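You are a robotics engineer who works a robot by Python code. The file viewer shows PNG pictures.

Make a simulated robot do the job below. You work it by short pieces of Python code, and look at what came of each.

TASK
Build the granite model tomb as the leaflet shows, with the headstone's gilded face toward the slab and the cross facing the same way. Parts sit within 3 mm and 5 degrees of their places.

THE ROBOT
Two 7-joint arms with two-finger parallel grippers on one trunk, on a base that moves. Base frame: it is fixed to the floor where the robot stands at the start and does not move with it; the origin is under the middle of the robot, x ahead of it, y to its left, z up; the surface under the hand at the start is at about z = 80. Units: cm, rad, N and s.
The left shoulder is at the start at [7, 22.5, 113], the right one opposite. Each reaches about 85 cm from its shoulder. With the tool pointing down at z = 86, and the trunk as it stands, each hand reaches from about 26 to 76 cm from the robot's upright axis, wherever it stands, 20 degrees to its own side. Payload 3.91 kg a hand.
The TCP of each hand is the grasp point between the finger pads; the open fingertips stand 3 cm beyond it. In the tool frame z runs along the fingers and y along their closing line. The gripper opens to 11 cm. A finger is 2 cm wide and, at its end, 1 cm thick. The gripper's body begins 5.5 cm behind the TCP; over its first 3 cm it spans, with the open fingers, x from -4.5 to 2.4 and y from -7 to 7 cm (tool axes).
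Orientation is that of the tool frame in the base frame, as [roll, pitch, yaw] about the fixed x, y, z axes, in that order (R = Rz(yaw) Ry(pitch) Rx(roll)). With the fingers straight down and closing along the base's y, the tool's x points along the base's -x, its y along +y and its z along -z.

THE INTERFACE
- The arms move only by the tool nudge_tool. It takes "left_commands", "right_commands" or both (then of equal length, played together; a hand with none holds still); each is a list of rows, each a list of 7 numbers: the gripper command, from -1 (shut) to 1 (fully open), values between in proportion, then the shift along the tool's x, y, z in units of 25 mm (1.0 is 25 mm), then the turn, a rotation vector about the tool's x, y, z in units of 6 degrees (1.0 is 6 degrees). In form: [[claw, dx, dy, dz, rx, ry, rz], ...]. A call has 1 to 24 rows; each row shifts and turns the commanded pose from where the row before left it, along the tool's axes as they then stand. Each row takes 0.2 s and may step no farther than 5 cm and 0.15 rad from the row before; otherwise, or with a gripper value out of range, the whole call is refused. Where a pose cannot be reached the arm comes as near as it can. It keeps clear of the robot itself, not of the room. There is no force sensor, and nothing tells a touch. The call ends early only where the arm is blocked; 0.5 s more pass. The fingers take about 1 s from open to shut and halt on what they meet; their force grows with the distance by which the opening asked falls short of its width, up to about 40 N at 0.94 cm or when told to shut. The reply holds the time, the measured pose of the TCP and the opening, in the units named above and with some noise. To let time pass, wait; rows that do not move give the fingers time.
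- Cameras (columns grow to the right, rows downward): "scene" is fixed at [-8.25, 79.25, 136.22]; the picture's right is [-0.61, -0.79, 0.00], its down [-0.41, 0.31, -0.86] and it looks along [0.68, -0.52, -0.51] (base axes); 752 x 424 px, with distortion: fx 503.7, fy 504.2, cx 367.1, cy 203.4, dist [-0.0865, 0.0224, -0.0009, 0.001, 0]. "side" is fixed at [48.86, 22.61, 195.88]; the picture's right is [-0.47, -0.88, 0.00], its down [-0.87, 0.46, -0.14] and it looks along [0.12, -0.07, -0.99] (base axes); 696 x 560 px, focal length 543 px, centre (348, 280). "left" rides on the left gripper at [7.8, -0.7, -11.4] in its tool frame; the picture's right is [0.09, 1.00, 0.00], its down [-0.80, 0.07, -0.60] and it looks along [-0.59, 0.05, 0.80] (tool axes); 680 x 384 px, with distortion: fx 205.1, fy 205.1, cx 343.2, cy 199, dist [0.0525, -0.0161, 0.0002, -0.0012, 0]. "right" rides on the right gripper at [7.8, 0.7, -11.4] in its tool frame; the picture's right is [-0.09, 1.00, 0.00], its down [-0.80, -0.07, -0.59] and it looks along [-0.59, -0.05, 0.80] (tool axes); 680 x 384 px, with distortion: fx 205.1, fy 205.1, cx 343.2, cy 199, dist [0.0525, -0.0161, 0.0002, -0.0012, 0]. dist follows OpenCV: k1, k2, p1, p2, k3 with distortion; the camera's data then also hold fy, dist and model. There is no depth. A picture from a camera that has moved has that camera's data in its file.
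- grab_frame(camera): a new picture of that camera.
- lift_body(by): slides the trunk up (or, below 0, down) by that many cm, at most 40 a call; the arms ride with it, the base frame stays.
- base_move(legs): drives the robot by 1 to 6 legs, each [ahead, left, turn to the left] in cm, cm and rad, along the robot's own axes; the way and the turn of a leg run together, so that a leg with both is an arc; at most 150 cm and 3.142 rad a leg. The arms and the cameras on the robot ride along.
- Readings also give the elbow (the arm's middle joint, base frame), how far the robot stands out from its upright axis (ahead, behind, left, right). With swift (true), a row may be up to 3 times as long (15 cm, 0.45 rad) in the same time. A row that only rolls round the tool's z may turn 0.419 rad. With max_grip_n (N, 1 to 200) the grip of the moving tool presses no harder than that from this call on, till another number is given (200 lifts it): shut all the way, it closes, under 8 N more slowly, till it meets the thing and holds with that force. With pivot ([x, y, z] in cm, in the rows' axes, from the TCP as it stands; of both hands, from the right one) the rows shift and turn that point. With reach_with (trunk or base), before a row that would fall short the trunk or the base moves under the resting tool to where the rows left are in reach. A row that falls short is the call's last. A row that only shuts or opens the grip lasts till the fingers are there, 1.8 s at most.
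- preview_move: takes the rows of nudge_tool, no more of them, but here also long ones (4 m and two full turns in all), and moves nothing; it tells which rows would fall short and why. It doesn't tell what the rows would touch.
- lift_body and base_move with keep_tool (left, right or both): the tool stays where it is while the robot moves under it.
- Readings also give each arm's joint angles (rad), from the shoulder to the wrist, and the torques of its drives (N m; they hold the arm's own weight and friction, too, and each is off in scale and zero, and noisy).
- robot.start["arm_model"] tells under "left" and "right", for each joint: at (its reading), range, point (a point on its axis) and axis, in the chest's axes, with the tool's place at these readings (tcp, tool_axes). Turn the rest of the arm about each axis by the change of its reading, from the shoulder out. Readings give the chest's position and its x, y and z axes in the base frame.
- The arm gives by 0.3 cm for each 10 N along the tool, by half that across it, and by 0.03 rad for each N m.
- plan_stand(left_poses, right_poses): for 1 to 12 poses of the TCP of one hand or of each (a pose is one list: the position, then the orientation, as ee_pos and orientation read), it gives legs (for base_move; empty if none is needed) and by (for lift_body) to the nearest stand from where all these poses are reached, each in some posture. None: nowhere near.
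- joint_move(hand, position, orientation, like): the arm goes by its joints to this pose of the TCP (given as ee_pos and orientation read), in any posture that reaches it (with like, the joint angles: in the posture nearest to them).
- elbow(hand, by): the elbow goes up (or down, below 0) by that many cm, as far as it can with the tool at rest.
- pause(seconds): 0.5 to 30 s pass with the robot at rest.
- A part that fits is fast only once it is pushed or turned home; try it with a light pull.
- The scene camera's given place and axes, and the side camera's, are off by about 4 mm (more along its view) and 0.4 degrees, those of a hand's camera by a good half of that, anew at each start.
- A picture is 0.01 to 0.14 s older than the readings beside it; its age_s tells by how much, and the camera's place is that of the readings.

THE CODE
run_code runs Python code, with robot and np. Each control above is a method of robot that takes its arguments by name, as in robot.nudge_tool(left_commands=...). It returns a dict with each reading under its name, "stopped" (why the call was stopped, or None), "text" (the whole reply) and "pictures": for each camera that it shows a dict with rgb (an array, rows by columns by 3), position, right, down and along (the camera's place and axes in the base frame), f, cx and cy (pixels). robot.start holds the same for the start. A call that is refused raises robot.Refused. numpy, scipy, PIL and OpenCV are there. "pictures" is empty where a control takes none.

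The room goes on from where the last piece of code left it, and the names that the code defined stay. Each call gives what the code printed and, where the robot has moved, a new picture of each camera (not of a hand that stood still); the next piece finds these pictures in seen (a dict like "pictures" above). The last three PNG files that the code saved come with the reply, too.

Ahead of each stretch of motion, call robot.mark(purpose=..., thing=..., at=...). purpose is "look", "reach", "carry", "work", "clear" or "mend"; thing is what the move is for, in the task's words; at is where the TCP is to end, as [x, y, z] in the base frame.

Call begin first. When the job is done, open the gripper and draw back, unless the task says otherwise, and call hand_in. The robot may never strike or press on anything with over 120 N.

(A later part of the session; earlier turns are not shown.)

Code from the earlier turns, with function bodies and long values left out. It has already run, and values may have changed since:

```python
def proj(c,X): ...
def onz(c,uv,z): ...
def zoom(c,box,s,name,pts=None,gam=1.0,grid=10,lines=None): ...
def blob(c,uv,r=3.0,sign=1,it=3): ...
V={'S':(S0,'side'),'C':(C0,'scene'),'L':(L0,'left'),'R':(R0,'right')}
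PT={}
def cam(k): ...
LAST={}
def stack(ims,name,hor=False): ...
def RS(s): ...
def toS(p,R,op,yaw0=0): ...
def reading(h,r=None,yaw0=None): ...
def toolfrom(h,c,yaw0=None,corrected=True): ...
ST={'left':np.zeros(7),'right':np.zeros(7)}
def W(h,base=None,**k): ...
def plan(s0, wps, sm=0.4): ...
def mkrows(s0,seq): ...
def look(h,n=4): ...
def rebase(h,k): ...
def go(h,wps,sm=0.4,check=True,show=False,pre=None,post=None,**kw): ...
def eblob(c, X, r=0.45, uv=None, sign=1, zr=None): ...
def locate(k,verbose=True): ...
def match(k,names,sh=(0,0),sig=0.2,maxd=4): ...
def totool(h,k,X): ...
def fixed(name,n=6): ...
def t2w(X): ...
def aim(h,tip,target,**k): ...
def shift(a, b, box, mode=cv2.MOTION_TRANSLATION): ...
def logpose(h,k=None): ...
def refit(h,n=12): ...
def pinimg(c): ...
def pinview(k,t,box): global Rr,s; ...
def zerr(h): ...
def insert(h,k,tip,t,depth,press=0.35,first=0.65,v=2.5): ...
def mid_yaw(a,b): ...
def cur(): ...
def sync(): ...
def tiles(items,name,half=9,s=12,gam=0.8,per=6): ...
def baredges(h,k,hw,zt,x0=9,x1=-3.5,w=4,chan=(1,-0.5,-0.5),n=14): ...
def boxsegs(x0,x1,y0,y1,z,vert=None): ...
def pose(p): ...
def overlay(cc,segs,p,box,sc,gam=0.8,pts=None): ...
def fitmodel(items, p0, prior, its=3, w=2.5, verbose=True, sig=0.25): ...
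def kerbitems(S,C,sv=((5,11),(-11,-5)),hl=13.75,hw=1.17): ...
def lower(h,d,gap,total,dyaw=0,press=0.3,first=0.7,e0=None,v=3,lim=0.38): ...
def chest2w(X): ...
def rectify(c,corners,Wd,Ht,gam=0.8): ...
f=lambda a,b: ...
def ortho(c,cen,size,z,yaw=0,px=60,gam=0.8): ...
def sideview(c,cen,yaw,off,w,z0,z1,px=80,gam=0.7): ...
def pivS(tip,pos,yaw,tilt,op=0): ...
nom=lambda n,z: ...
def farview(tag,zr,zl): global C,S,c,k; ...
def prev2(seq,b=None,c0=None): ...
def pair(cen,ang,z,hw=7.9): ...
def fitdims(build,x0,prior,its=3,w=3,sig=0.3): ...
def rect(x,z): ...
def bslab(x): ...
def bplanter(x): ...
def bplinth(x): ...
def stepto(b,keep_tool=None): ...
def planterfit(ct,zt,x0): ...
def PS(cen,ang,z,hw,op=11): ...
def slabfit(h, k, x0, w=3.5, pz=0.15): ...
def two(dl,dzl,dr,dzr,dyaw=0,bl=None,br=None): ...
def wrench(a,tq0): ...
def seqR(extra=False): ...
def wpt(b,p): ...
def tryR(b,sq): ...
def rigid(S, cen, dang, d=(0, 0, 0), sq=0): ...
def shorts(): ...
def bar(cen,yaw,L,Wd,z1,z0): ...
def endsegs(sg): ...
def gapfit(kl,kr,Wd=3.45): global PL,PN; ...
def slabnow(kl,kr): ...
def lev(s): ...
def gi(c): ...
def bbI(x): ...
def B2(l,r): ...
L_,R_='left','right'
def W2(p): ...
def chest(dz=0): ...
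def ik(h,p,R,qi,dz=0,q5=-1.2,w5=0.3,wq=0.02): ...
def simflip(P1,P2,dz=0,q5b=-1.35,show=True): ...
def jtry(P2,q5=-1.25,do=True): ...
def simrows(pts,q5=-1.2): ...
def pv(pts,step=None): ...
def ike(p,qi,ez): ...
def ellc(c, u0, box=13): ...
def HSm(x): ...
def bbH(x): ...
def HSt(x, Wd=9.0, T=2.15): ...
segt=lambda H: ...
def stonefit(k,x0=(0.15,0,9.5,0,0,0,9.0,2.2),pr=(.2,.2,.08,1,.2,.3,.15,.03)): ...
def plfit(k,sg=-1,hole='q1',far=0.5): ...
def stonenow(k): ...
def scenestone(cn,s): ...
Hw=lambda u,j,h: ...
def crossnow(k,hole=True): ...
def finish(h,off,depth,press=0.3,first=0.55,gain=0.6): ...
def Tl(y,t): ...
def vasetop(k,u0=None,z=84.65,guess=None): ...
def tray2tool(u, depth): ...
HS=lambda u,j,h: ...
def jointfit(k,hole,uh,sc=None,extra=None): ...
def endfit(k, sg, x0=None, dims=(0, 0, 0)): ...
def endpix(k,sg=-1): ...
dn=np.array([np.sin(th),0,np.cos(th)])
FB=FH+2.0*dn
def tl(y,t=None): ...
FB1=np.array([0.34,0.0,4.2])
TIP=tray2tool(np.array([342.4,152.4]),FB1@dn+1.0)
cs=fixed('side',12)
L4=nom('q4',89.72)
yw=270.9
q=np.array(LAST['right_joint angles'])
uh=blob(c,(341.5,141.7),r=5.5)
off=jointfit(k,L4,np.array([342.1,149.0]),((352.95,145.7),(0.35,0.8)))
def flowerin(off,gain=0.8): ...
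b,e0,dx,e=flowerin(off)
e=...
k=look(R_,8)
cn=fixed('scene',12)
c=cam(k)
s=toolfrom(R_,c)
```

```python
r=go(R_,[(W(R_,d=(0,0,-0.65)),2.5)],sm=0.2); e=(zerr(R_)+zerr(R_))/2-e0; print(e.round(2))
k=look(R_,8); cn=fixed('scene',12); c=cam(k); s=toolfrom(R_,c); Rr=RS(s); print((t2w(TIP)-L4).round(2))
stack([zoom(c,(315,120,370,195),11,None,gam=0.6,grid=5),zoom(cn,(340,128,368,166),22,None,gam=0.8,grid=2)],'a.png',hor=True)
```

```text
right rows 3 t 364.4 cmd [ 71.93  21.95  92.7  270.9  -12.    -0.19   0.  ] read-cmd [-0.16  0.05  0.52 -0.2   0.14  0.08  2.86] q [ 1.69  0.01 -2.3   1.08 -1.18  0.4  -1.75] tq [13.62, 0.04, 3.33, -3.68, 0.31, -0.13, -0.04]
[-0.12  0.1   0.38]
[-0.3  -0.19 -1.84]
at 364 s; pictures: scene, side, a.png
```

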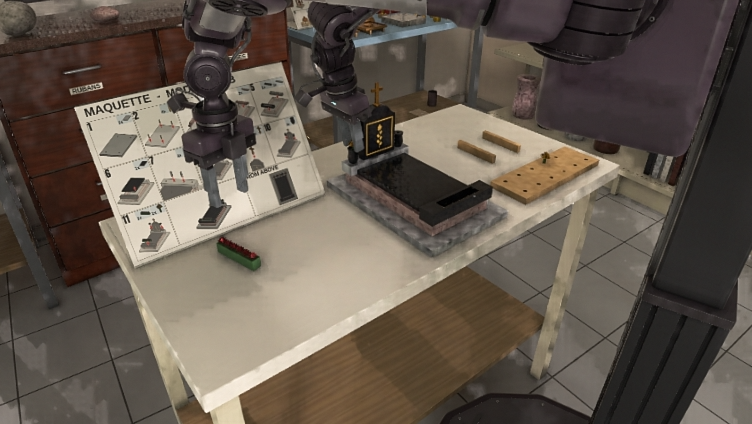

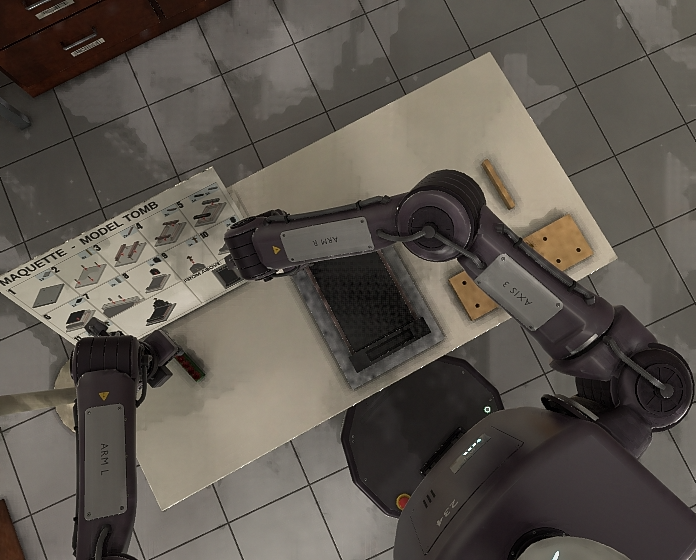

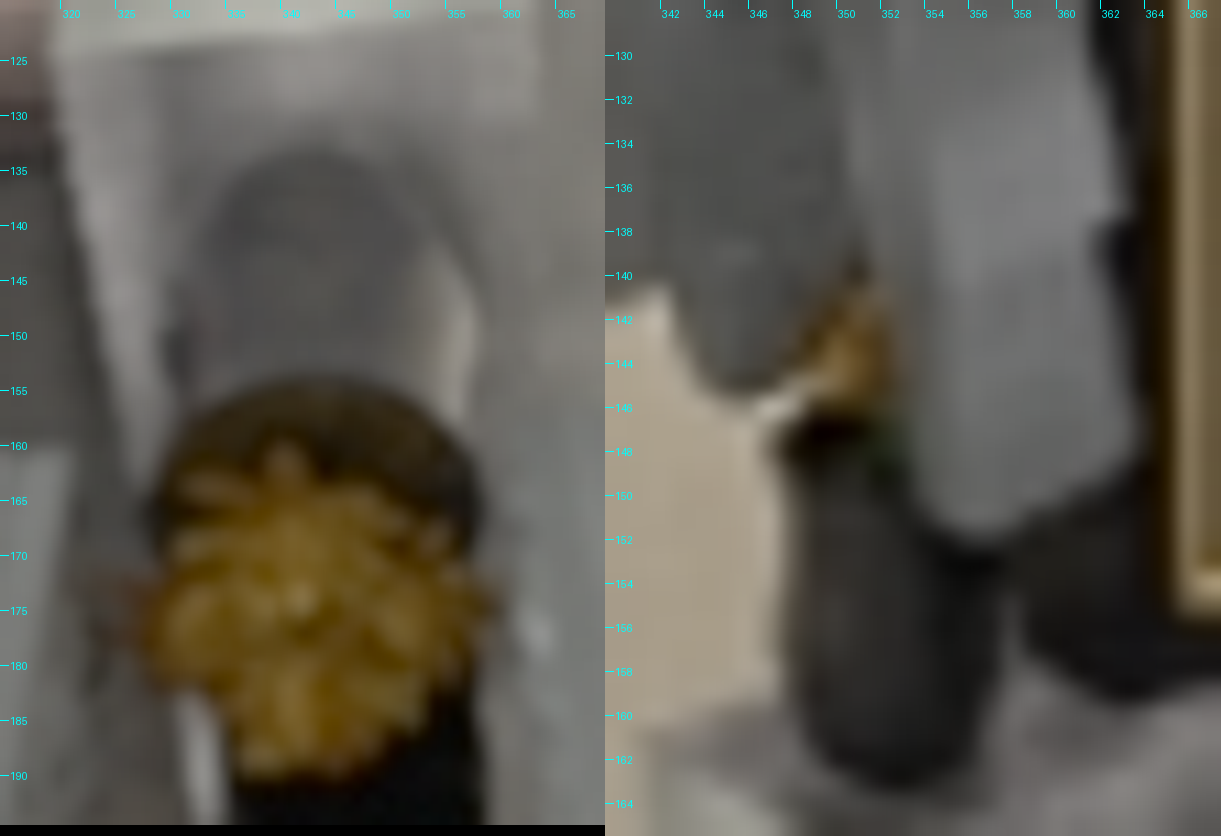

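```python
robot.mark(purpose='clear',thing='yellow flower',at=[72,23,97.6])
zt=RS(ST[R_])[:,2]
r=go(R_,[(W(R_,d=(0,0,0.3)),2)],sm=0.0,post=4.5)
r=go(R_,[(W(R_,d=-zt*4.6),7)])
k=look(R_,8); kF1=k; c=cam(k); cn=fixed('scene',12)
stack([zoom(c,(305,95,380,190),8,None,gam=0.6),zoom(cn,(338,130,368,166),21,None,gam=0.7,grid=2,pts=proj(cn,[L4,L4+[0,0,1.1]]))],'a.png',hor=True)
robot.mark(purpose='reach',thing='yellow flower',at=[51.7,-20.9,85.4])
F2=np.array([51.26,-20.9,81.22])
r=go(R_,[(W(R_,p=(67,23.3,98.3),op=4.5),14),(W(R_,p=(59.5,20.5,97.5),yaw=264,tilt=tl(264)),20),(W(R_,p=(54.5,1,94),yaw=220,tilt=tl(220)),22),(aim(R_,FB,F2+[0.2,1.0,5.3],op=4.5,tilt=tl(180),yaw=180),22),(aim(R_,FB,F2+[0,0,3.0],op=4.5,tilt=tl(180),yaw=180),6)])
k=look(R_,8); match(k,['th3','th4','th5'],maxd=7); locate(k); c=cam(k); print(k,cur())
zoom(c,(290,100,400,200),9,'b.png',gam=0.75,pts=proj(c,[F2,F2+[0,0,2]]))
```

```text
right rows 2 t 365.4 cmd [ 71.93  21.95  93.   270.9  -12.    -0.19   4.5 ] read-cmd [-0.05 -0.02  0.11 -0.21  0.02  0.13 -0.05] q [ 1.7   0.01 -2.3   1.09 -1.18  0.39 -1.75] tq [18.14, 1.46, 4.38, -3.72, -0.31, -0.22, 0.03]
right rows 6 t 366.8 cmd [ 71.92  22.9   97.5  270.9  -12.    -0.19   4.5 ] read-cmd [-0.19 -0.04 -0.14 -0.21  0.02  0.13 -0.05] q [ 1.78  0.01 -2.26  1.12 -1.24  0.44 -1.76] tq [17.74, 0.94, 4.41, -4.64, -0.42, -0.04, -0.05]
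right rows 19 t 371.7 cmd [ 51.75 -20.9   88.52 180.     0.    12.     4.5 ] read-cmd [-0.09 -0.06  0.04  0.05  0.08 -0.25 -0.05] q [ 1.74  1.74 -2.32  1.97 -1.21 -0.14 -1.03] tq [2.58, -2.26, 5.75, 0.69, -0.23, -0.07, 0.01]
no match th3 [302.102 185.592] None
no match th5 [392.513 178.785] None
R136 corr [ 0.02 -0.   -0.  ] [-0.01 -0.12 -0.01] res {'th4': (-0.0, -0.0)} 
  tool [ 51.82 -20.89  88.32 180.18   0.    11.87   4.45]
R136 (np.float64(16.231289439243092), np.float64(13.051243209223015), np.float64(18.77738228568069), np.float64(17.950000000000003))
at 372 s; pictures: scene, right, side, a.png, b.png
```

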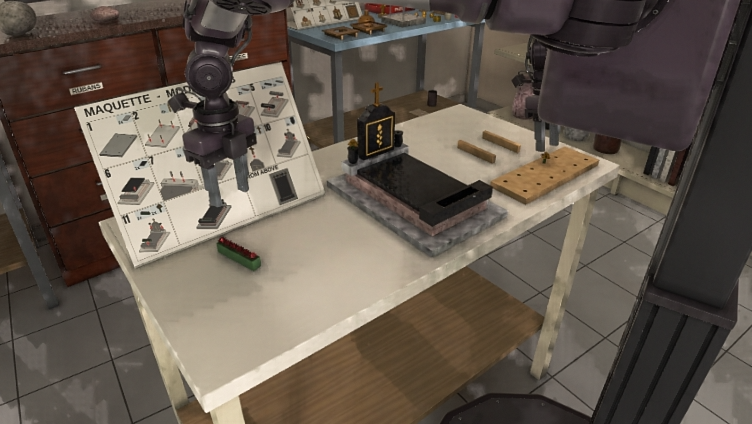

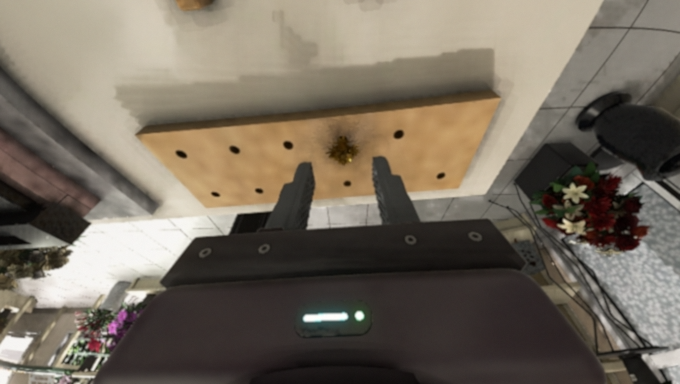

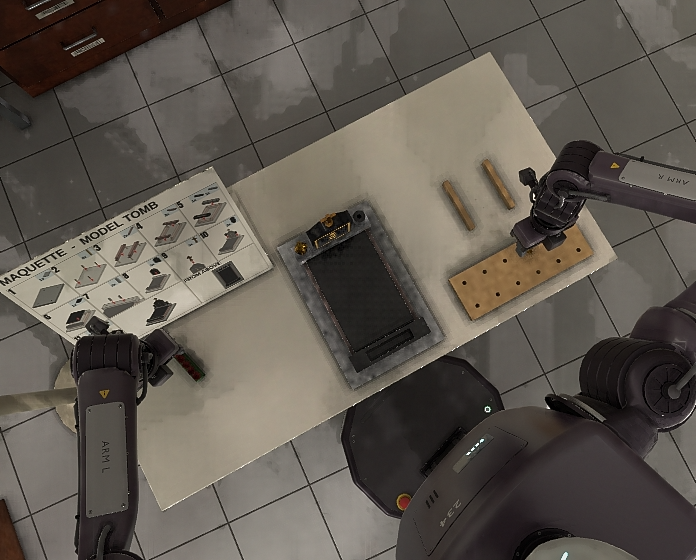

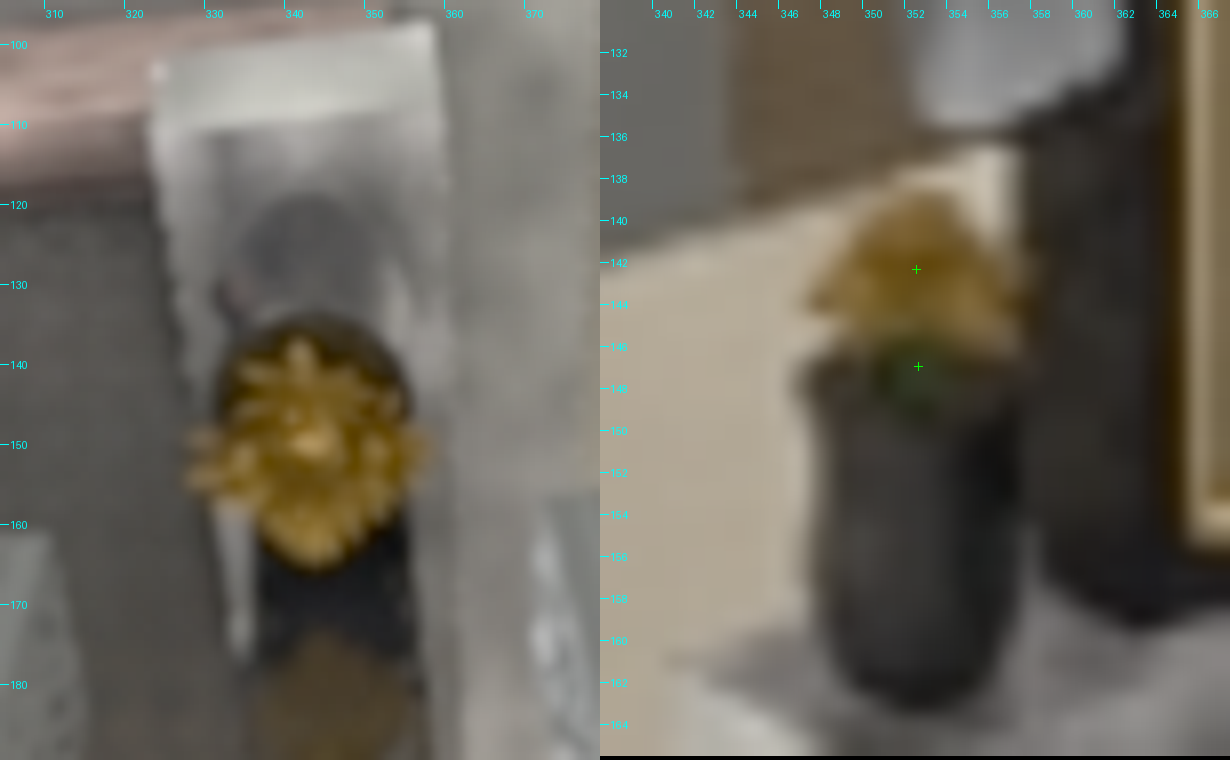

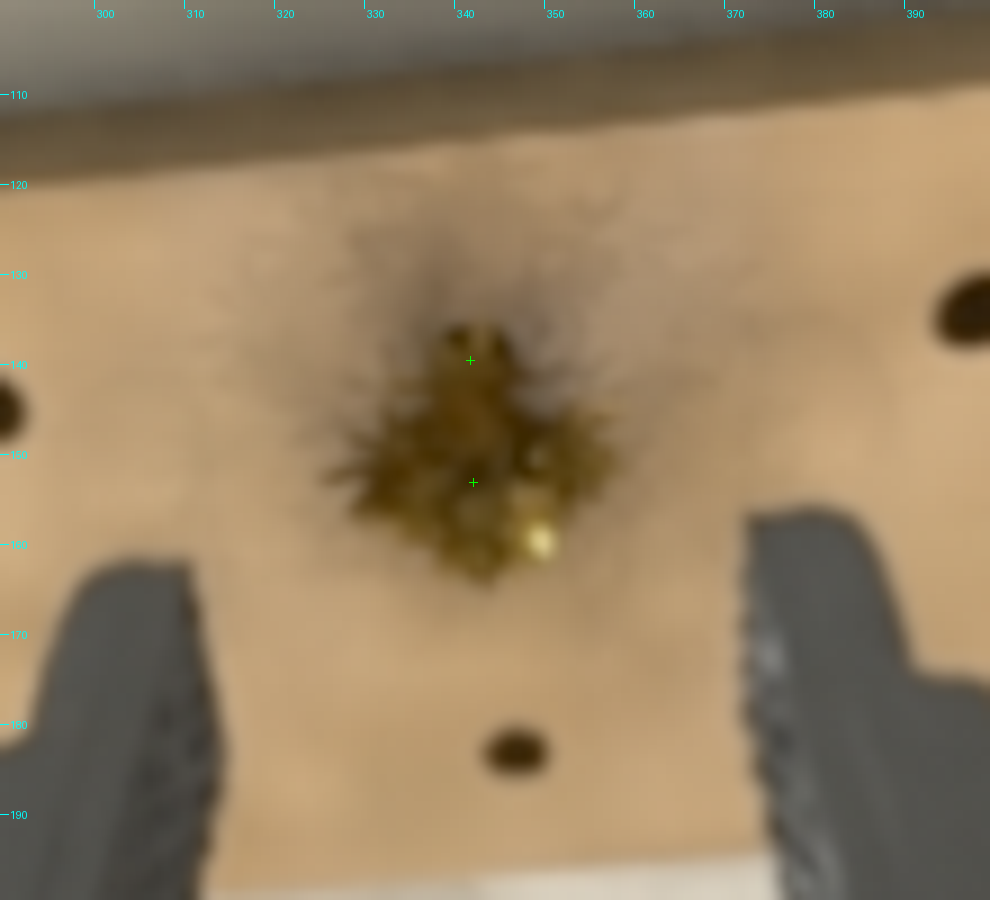

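```python
import inspect
k=look(R_,4); c=V[k][0]
sd=fixed('side',4); sc=fixed('scene',4)
a=zoom(c,(240,80,440,240),4,None)
b=zoom(c,(0,0,680,384),1,None,grid=50)
stack([a,b],'a.png')
zoom(sd,(0,0,696,560),2,'b.png',grid=50)
zoom(sc,(0,0,752,424),2,'c.png',grid=50)
print(reading(R_), toolfrom(R_,cam(k)))
```

```text
[ 51.66  -20.96   88.56  180.048   0.08   11.746   4.45 ] [ 51.736 -20.894  88.403 180.185   0.004  11.894   4.45 ]
at 372 s; pictures: a.png, b.png, c.png
```

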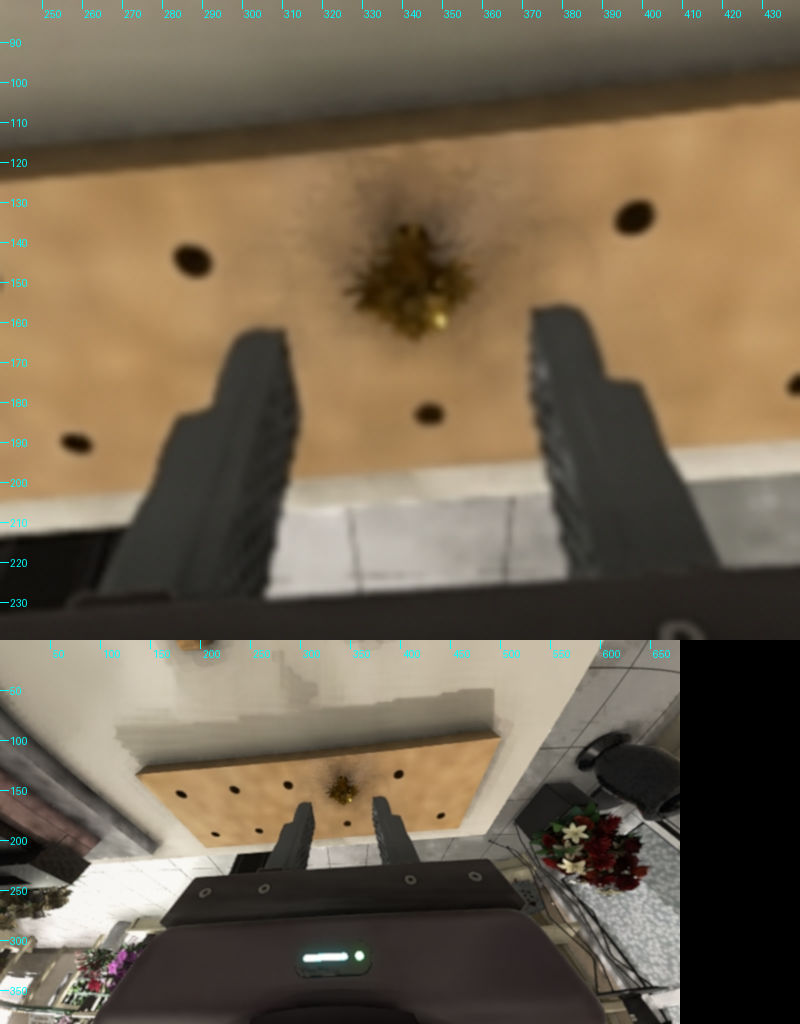

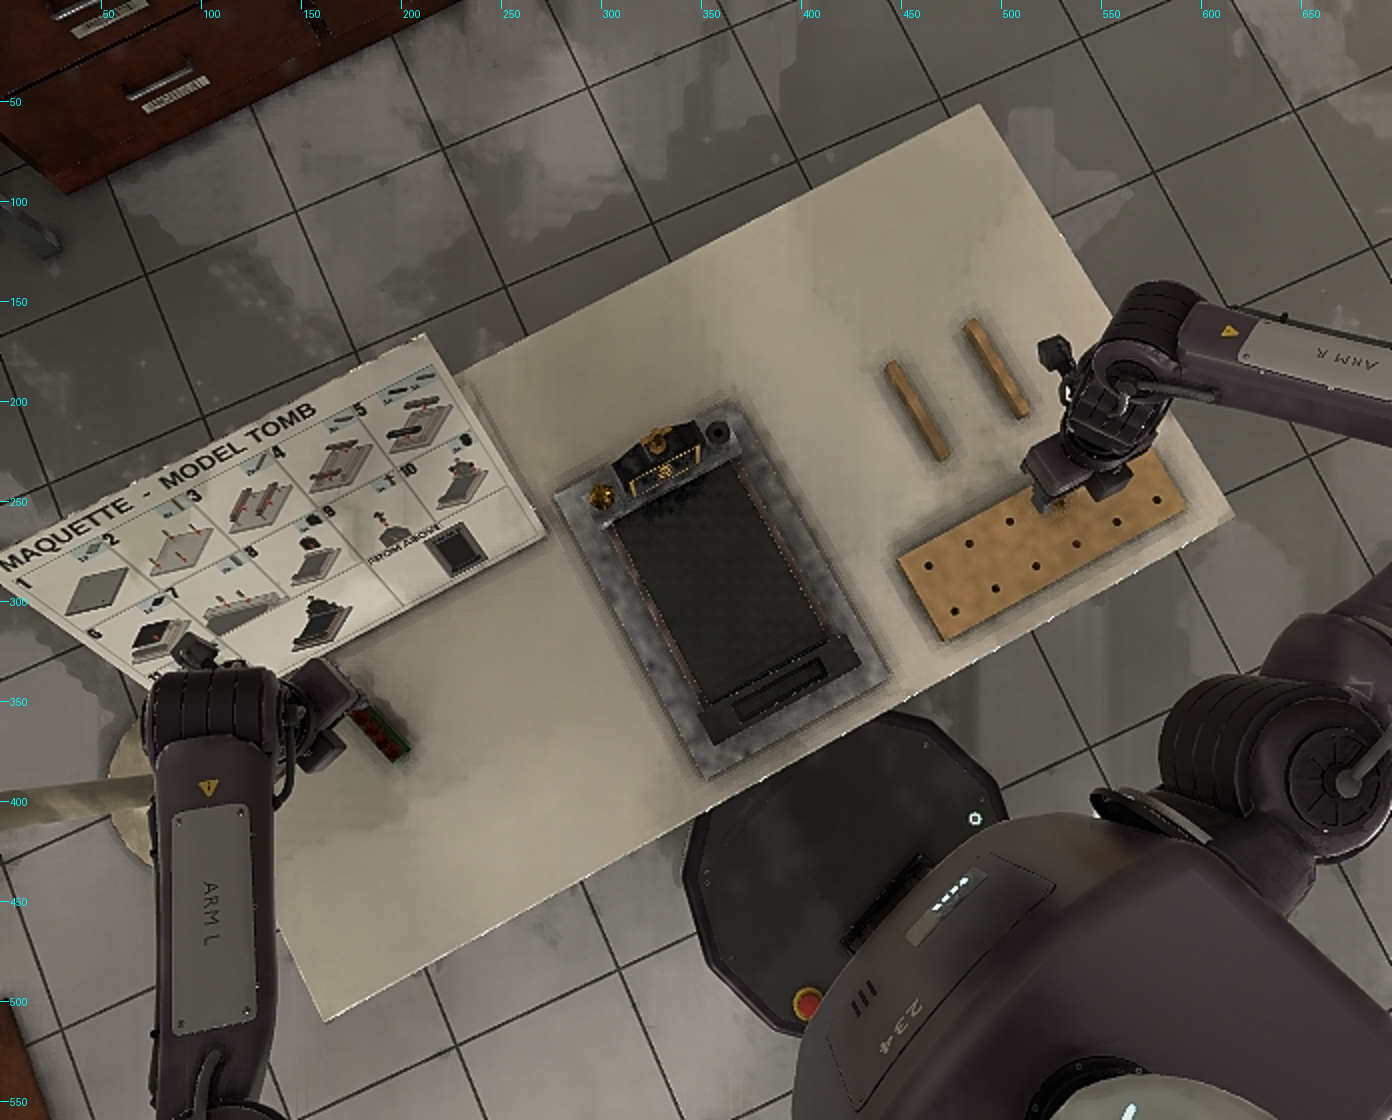

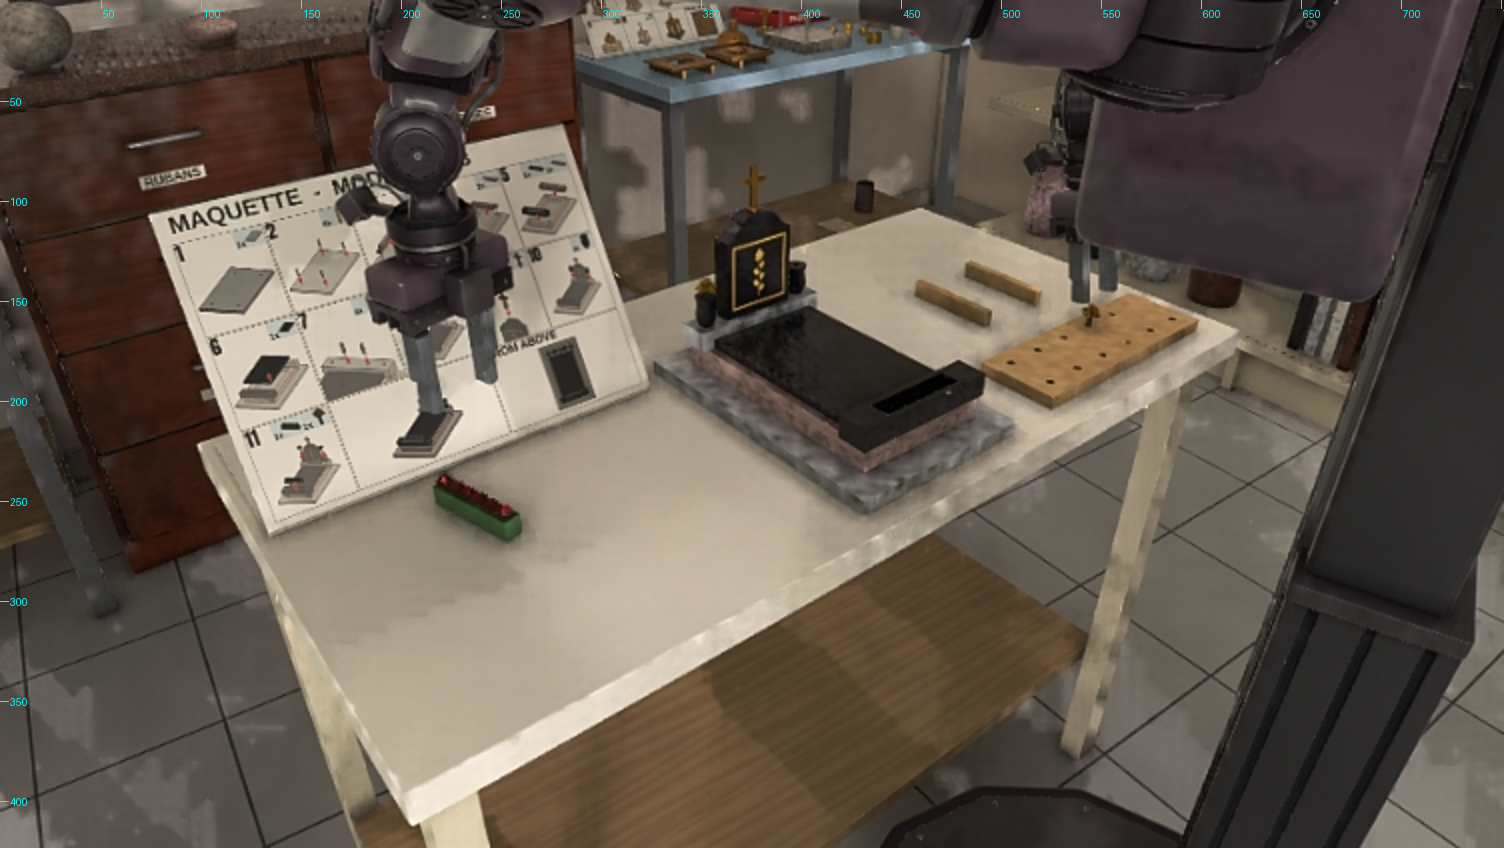

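```python
robot.mark(purpose='reach',thing='yellow flower',at=[51.7,-20.9,85.4])
r=go(R_,[(W(R_,d=(-0.04,0,-2.95),op=3.8),4)],sm=0.2,post=0,max_grip_n=14)
print(r['right_opening'])
k=look(R_,4); c=V[k][0]
print(k,toolfrom(R_,cam(k)).round(2))
zoom(c,(290,120,400,220),8,'a.png',gam=0.7)
```

```text
right rows 6 t 374.6 cmd [ 51.71 -20.9   85.57 180.     0.    12.     0.  ] read-cmd [-0.05 -0.15  0.02  0.03  0.25  0.15  2.79] q [ 1.66  1.64 -2.37  1.9  -1.06 -0.11 -1.03] tq [3.36, -0.5, 5.45, 0.29, -0.37, -0.02, -0.11]
2.79
R138 [ 51.63 -21.09  85.57 180.21   0.14  12.09   2.79]
at 375 s; pictures: scene, right, side, a.png
```

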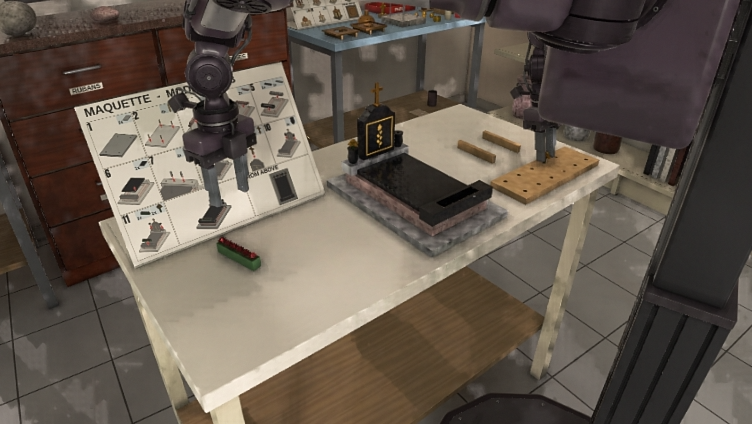

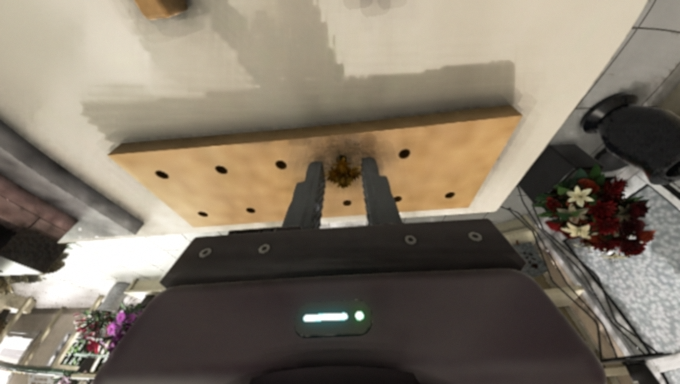

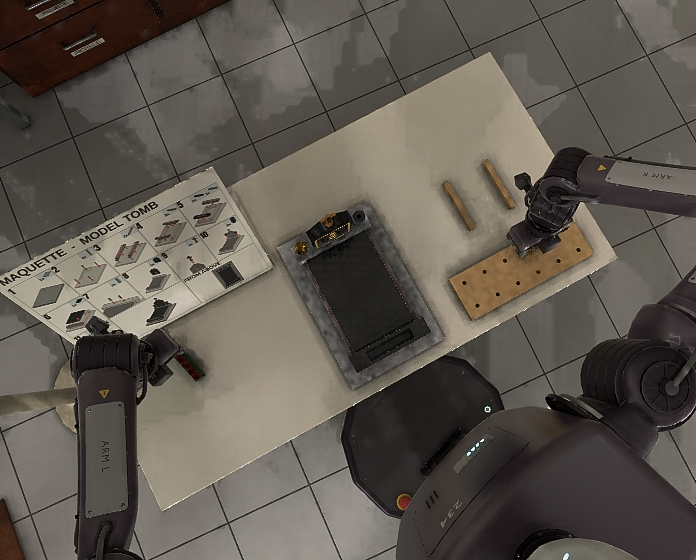

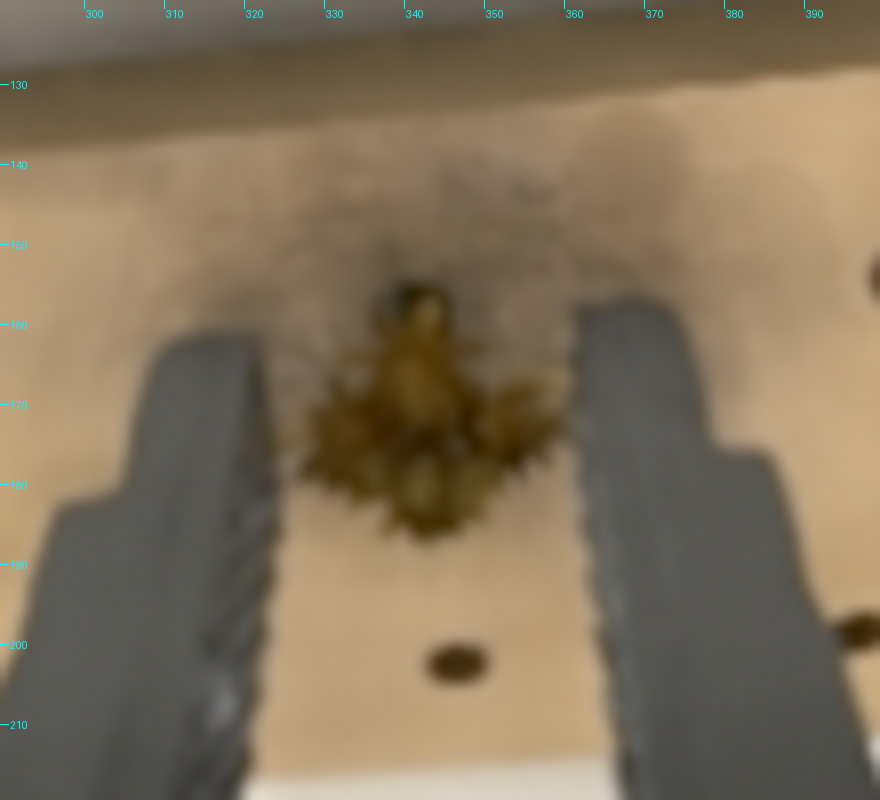

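```python
print([n for n in PT])
try:
    hs=[n for n in PT if abs(PT[n][2]-81.22)<0.15]
    print(hs)
    match(k,hs); locate(k)
    FB2=totool(R_,k,[51.26,-20.9,81.22]); print('FB2',FB2, proj(cam(k),np.array([51.26,-20.9,81.22])))
except Exception as e: print('err',e)
robot.mark(purpose='carry',thing='yellow flower',at=[72.3,8.0,93.0])
r=go(R_,[(W(R_,d=(0,0,3.5)),6)],sm=0.2)
print(r['right_opening'])
k=look(R_,6); c=V[k][0]
zoom(c,(290,120,400,220),8,'a.png',gam=0.7)
```

```text
['hNR', 'hNL', 'hFR', 'hFL', 'p1', 'p2', 'p3', 'p4', 'k1n', 'k1f', 's1n', 's1f', 's2l', 's2r', 'slNL', 'slNR', 'slFL', 'slFR', 'v1', 'v2', 'pin1', 'pin2', 'pin3', 'pin4', 'dw1', 'dw2', 'trNL', 'trFL', 'bpNR', 'tabNL', 'th1', 'th2', 'th3', 'k2l_old', 'k2r_old', 'k2r', 'k2l', 'tNR', 'tNL', 'tFR', 'tFL', 'uNR', 'uNL', 'uFR', 'uFL', 'q1', 'q2', 'q3', 'q4', 'th4', 'th5', 'hh', 'tv2', 'l4', 'l1']
['hNR', 'hNL', 'hFR', 'hFL', 'k1n', 'k1f', 'trNL', 'trFL', 'th1', 'th2', 'th3', 'k2r_old', 'k2l', 'th4', 'th5', 'tv2']
no match hNR [ 51.762 212.281] None
no match hNL [-41.181 220.491] None
no match hFR [2436700.562 1189701.204] None
no match hFL [2488122.716  798737.777] None
no match k1f [469899.394  49464.056] None
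no match trNL [191.447 224.606] None
no match trFL [104.756 149.231] [119.946 149.712]
no match th3 [296.812 204.375] None
no match k2r_old [ -150.23  -1078.687] None
no match k2l [-30822.005 -16692.903] None
R138 corr [0.03 0.08 0.14] [-0.17 -0.14 -0.1 ] res {'k1n': (-0.0, -0.3), 'th1': (-0.6, -0.2), 'th2': (-0.2, -0.0), 'th4': (0.3, -0.3), 'th5': (-0.1, 0.4), 'tv2': (0.3, 0.1)} 
  tool [ 51.82 -20.96  85.52 180.16  -0.02  12.07   2.79]
FB2 [ 0.353 -0.062  4.321] [[341.296 158.871]]
right rows 4 t 375.8 cmd [ 51.71 -20.9   89.07 180.     0.    12.     0.  ] read-cmd [ 0.02 -0.08 -0.09  0.03  0.25  0.09  2.79] q [ 1.76  1.74 -2.32  1.97 -1.23 -0.13 -1.03] tq [2.68, -2.92, 5.7, 0.45, -0.4, -0.02, 0.01]
2.79
at 376 s; pictures: scene, right, side, a.png
```

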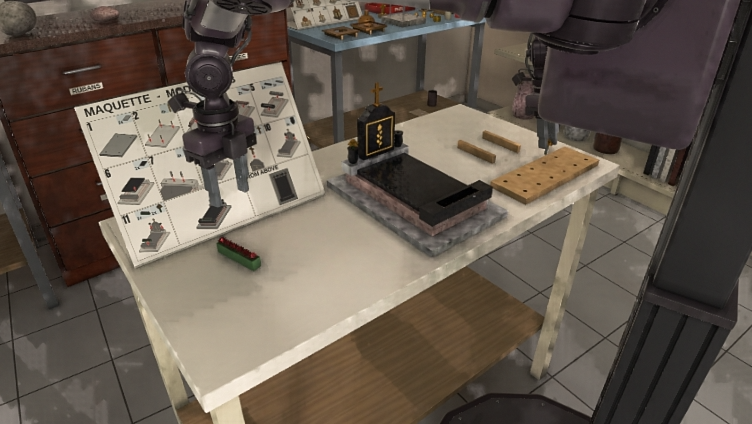

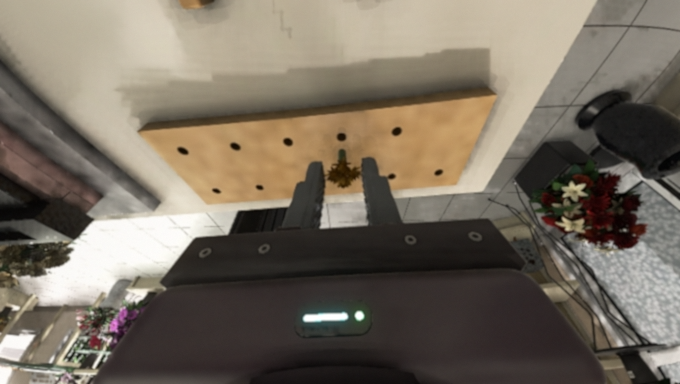

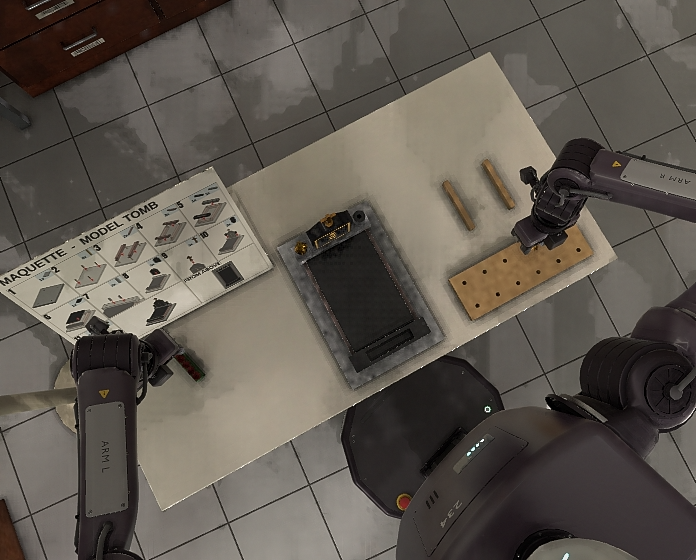

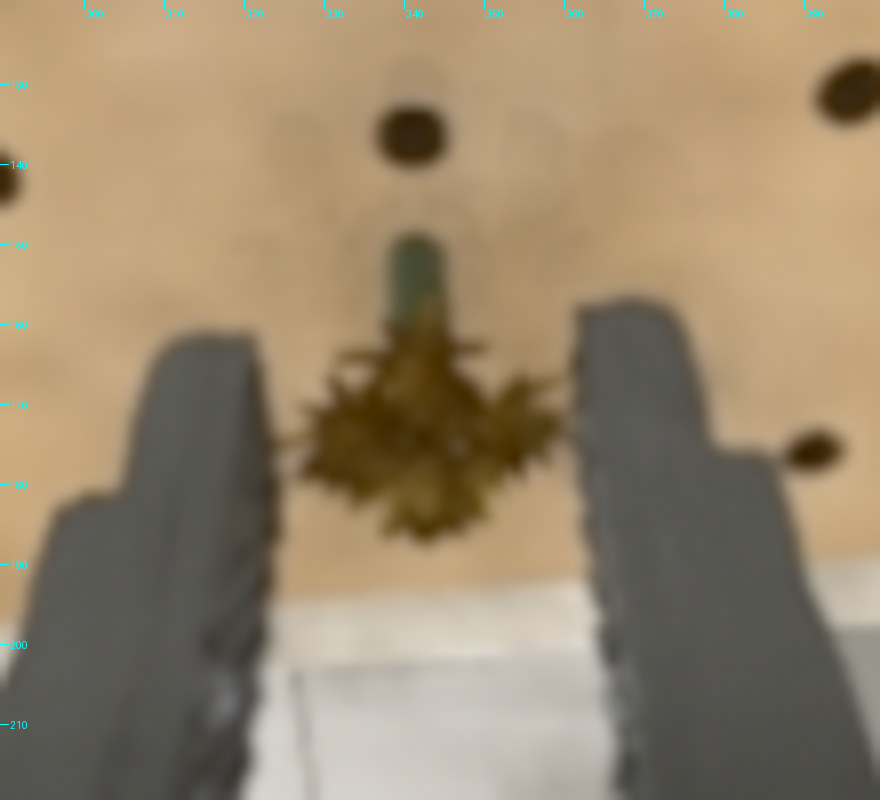

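```python
TIP=tray2tool((341.4,151.6),FB2@dn+1.0); print('TIP',TIP)
L1=nom('q1',89.72)+[0.07,0.03,0]
w1=W(R_,p=(58.5,-11.5,89.6),yaw=168,tilt=tl(168))
w2=W(R_,p=(67.5,-2.5,96.5),yaw=118,tilt=tl(118))
w3=aim(R_,TIP,L1+[-0.3,-1.2,3.4],yaw=92,tilt=tl(92))
w4=aim(R_,TIP,L1+[0,0,1.6],yaw=90.9,tilt=tl(90.9))
print(w3,w4)
seq=plan(ST[R_],[(w1,14),(w2,16),(w3,12),(w4,5)],0.4); print(len(seq))
rows=mkrows(ST[R_],seq)
print(robot.preview_move(right_commands=rows[:24])['text'])
```

```text
TIP [ 0.544 -0.041  5.302]
[72.076  6.413 98.42  92.    11.993  0.419  0.   ] [72.365  7.613 96.62  90.9   11.999  0.188  0.   ]
19
every row is in reach
at 376 s; pictures: scene, side
```

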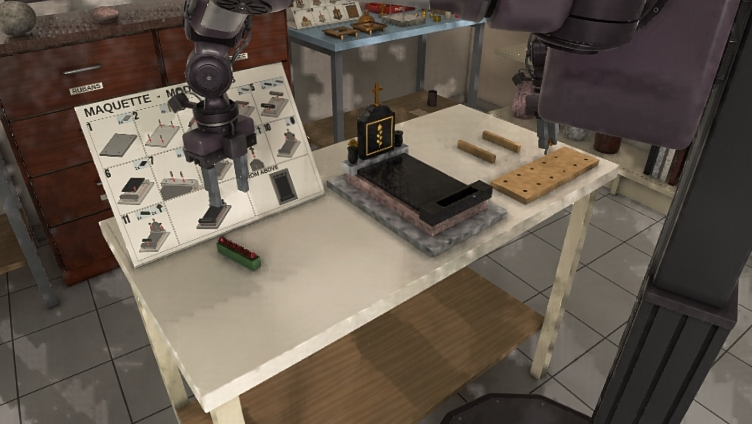

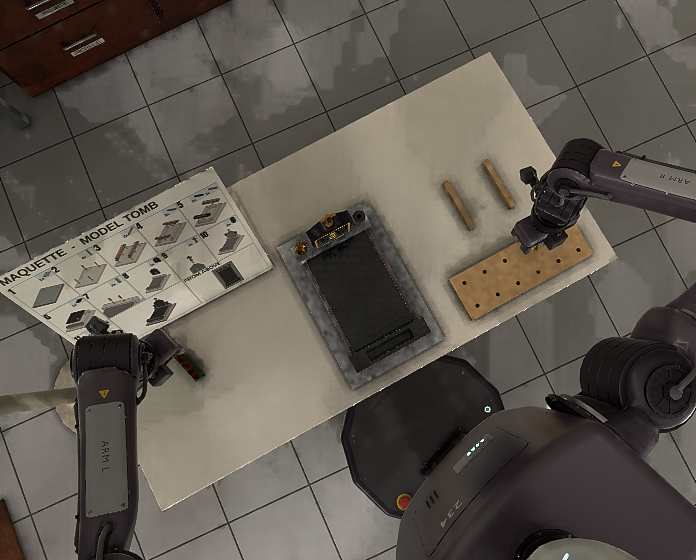

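```python
r=go(R_,[(w1,14)],sm=0.3)
q=r['right_joint angles']; assert q[0]>1.2 and q[1]<1.5, q
r=go(R_,[(w2,16),(w3,12),(w4,5)],sm=0.4)
print(r['right_opening'])
k=look(R_,6); c=cam(k); cn=fixed('scene',6)
s=toolfrom(R_,c); X=s[:3]+RS(s)@TIP; print(k,s.round(2),X.round(2),L1, proj(c,L1), proj(c,X), proj(cn,L1), proj(cn,X))
a=zoom(c,(300,105,385,195),9,None,gam=0.55)
b=zoom(cn,(380,105,415,150),18,None,gam=0.6,grid=5)
stack([a,b],'a.png',hor=True)
```

```text
right rows 6 t 377.5 cmd [ 58.5  -11.5   89.6  168.     2.49  11.74   0.  ] read-cmd [-0.31 -0.24 -0.12  0.02  0.08 -0.04  2.79] q [ 1.78  1.39 -2.29  1.94 -1.18  0.04 -0.52] tq [7.37, -2.3, 5.93, -0.69, -0.11, 0.05, -0.14]
right rows 15 t 380.8 cmd [72.36  7.61 96.62 90.9  12.    0.19  0.  ] read-cmd [-0.18 -0.12 -0.02  0.16  0.15 -0.11  2.79] q [ 1.64  0.91 -1.9   1.66 -1.1   0.12  1.06] tq [13.94, -0.44, 7.55, -1.43, 0.4, 0.03, -0.09]
2.79
R140 [72.17  7.53 96.53 91.24 12.08  0.03  2.79] [72.22  8.11 91.23] [72.397  8.184 89.72 ] [[339.27  142.265]] [[341.4 151.6]] [[397.862 131.586]] [[398.832 125.679]]
at 381 s; pictures: scene, right, side, a.png
```

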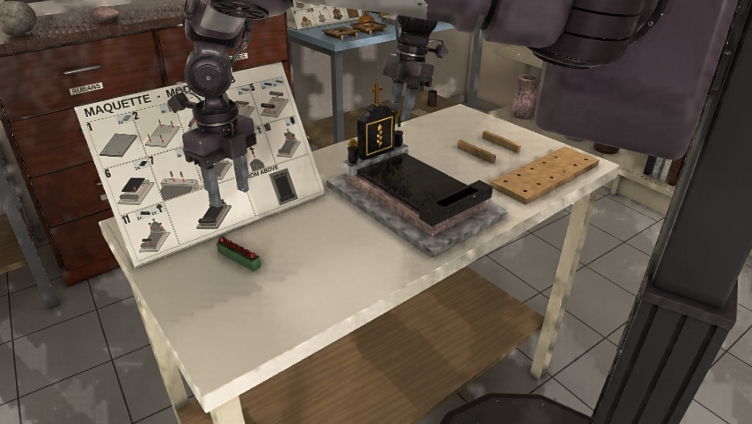

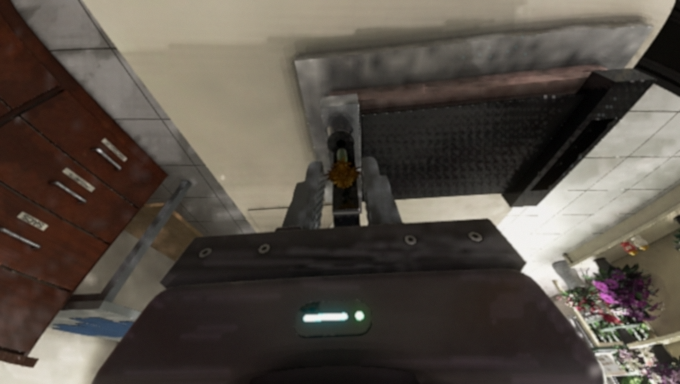

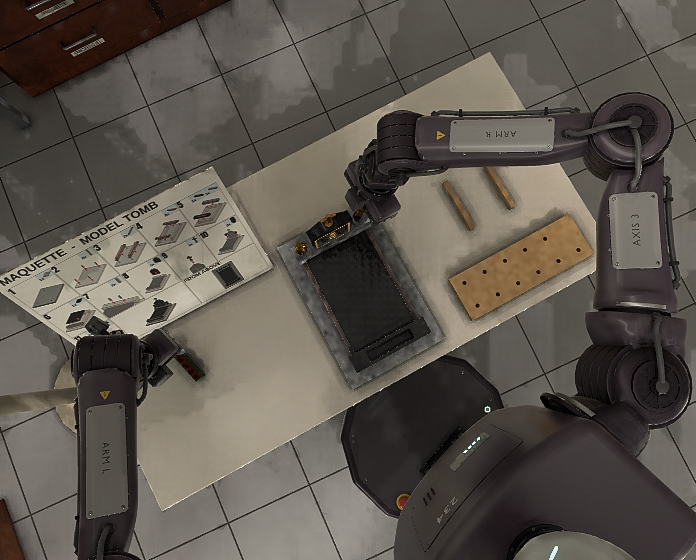

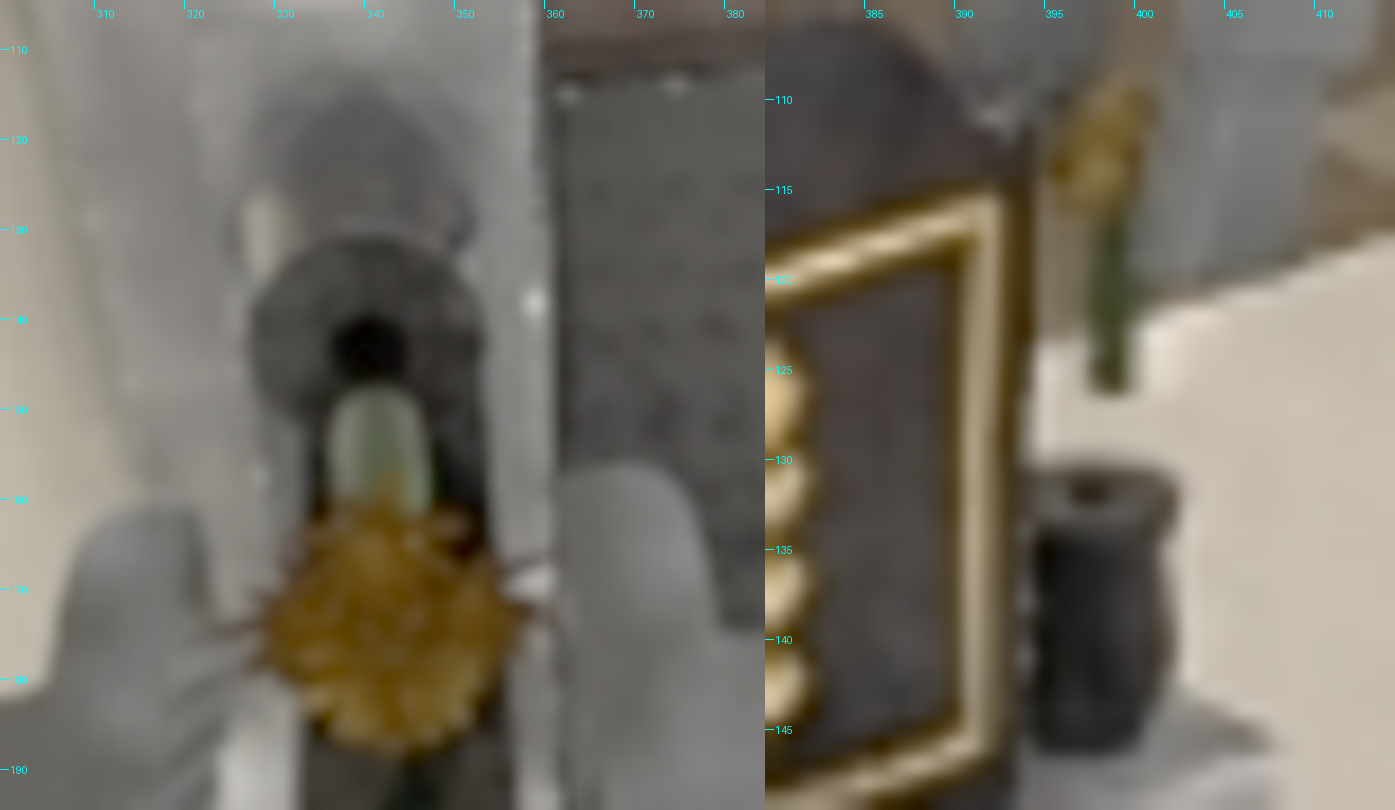

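```python
off=jointfit(k,L1,np.array([340.4,143.1]),(np.array([398.7,126.0]),np.array([0.3,0.5])))
g=0.7
r=go(R_,[(W(R_,d=(-off[0]*g,-off[1]*g,-(off[2]-0.4))),2)],sm=0.2)
k=look(R_,6); c=cam(k); cn=fixed('scene',6)
s=toolfrom(R_,c); X=s[:3]+RS(s)@TIP; print(k,s.round(2),X.round(2),L1, proj(c,L1), proj(c,X), proj(cn,L1), proj(cn,X))
a=zoom(c,(300,105,385,195),9,None,gam=0.55)
b=zoom(cn,(380,105,415,150),18,None,gam=0.6,grid=5)
stack([a,b],'a.png',hor=True)
```

```text
R140 off [-0.09 -0.16  1.49] res [-0.2  0.   0.1 -0.2 -0.1 -0.5 -0.3 -0.3 -0.8 -0.4 -0.9]
right rows 4 t 382.1 cmd [72.43  7.72 95.53 90.9  12.    0.19  0.  ] read-cmd [-0.2  -0.12 -0.09  0.15  0.15 -0.23  2.79] q [ 1.59  0.9  -1.89  1.64 -1.08  0.09  1.05] tq [14.27, -0.47, 7.96, -1.43, 0.26, 0.06, 0.04]
R141 [72.24  7.63 95.47 91.26 12.12  0.05  2.79] [72.29  8.22 90.18] [72.397  8.184 89.72 ] [[340.043 148.156]] [[341.4 151.6]] [[397.862 131.586]] [[398.126 129.943]]
at 382 s; pictures: scene, right, side, a.png
```

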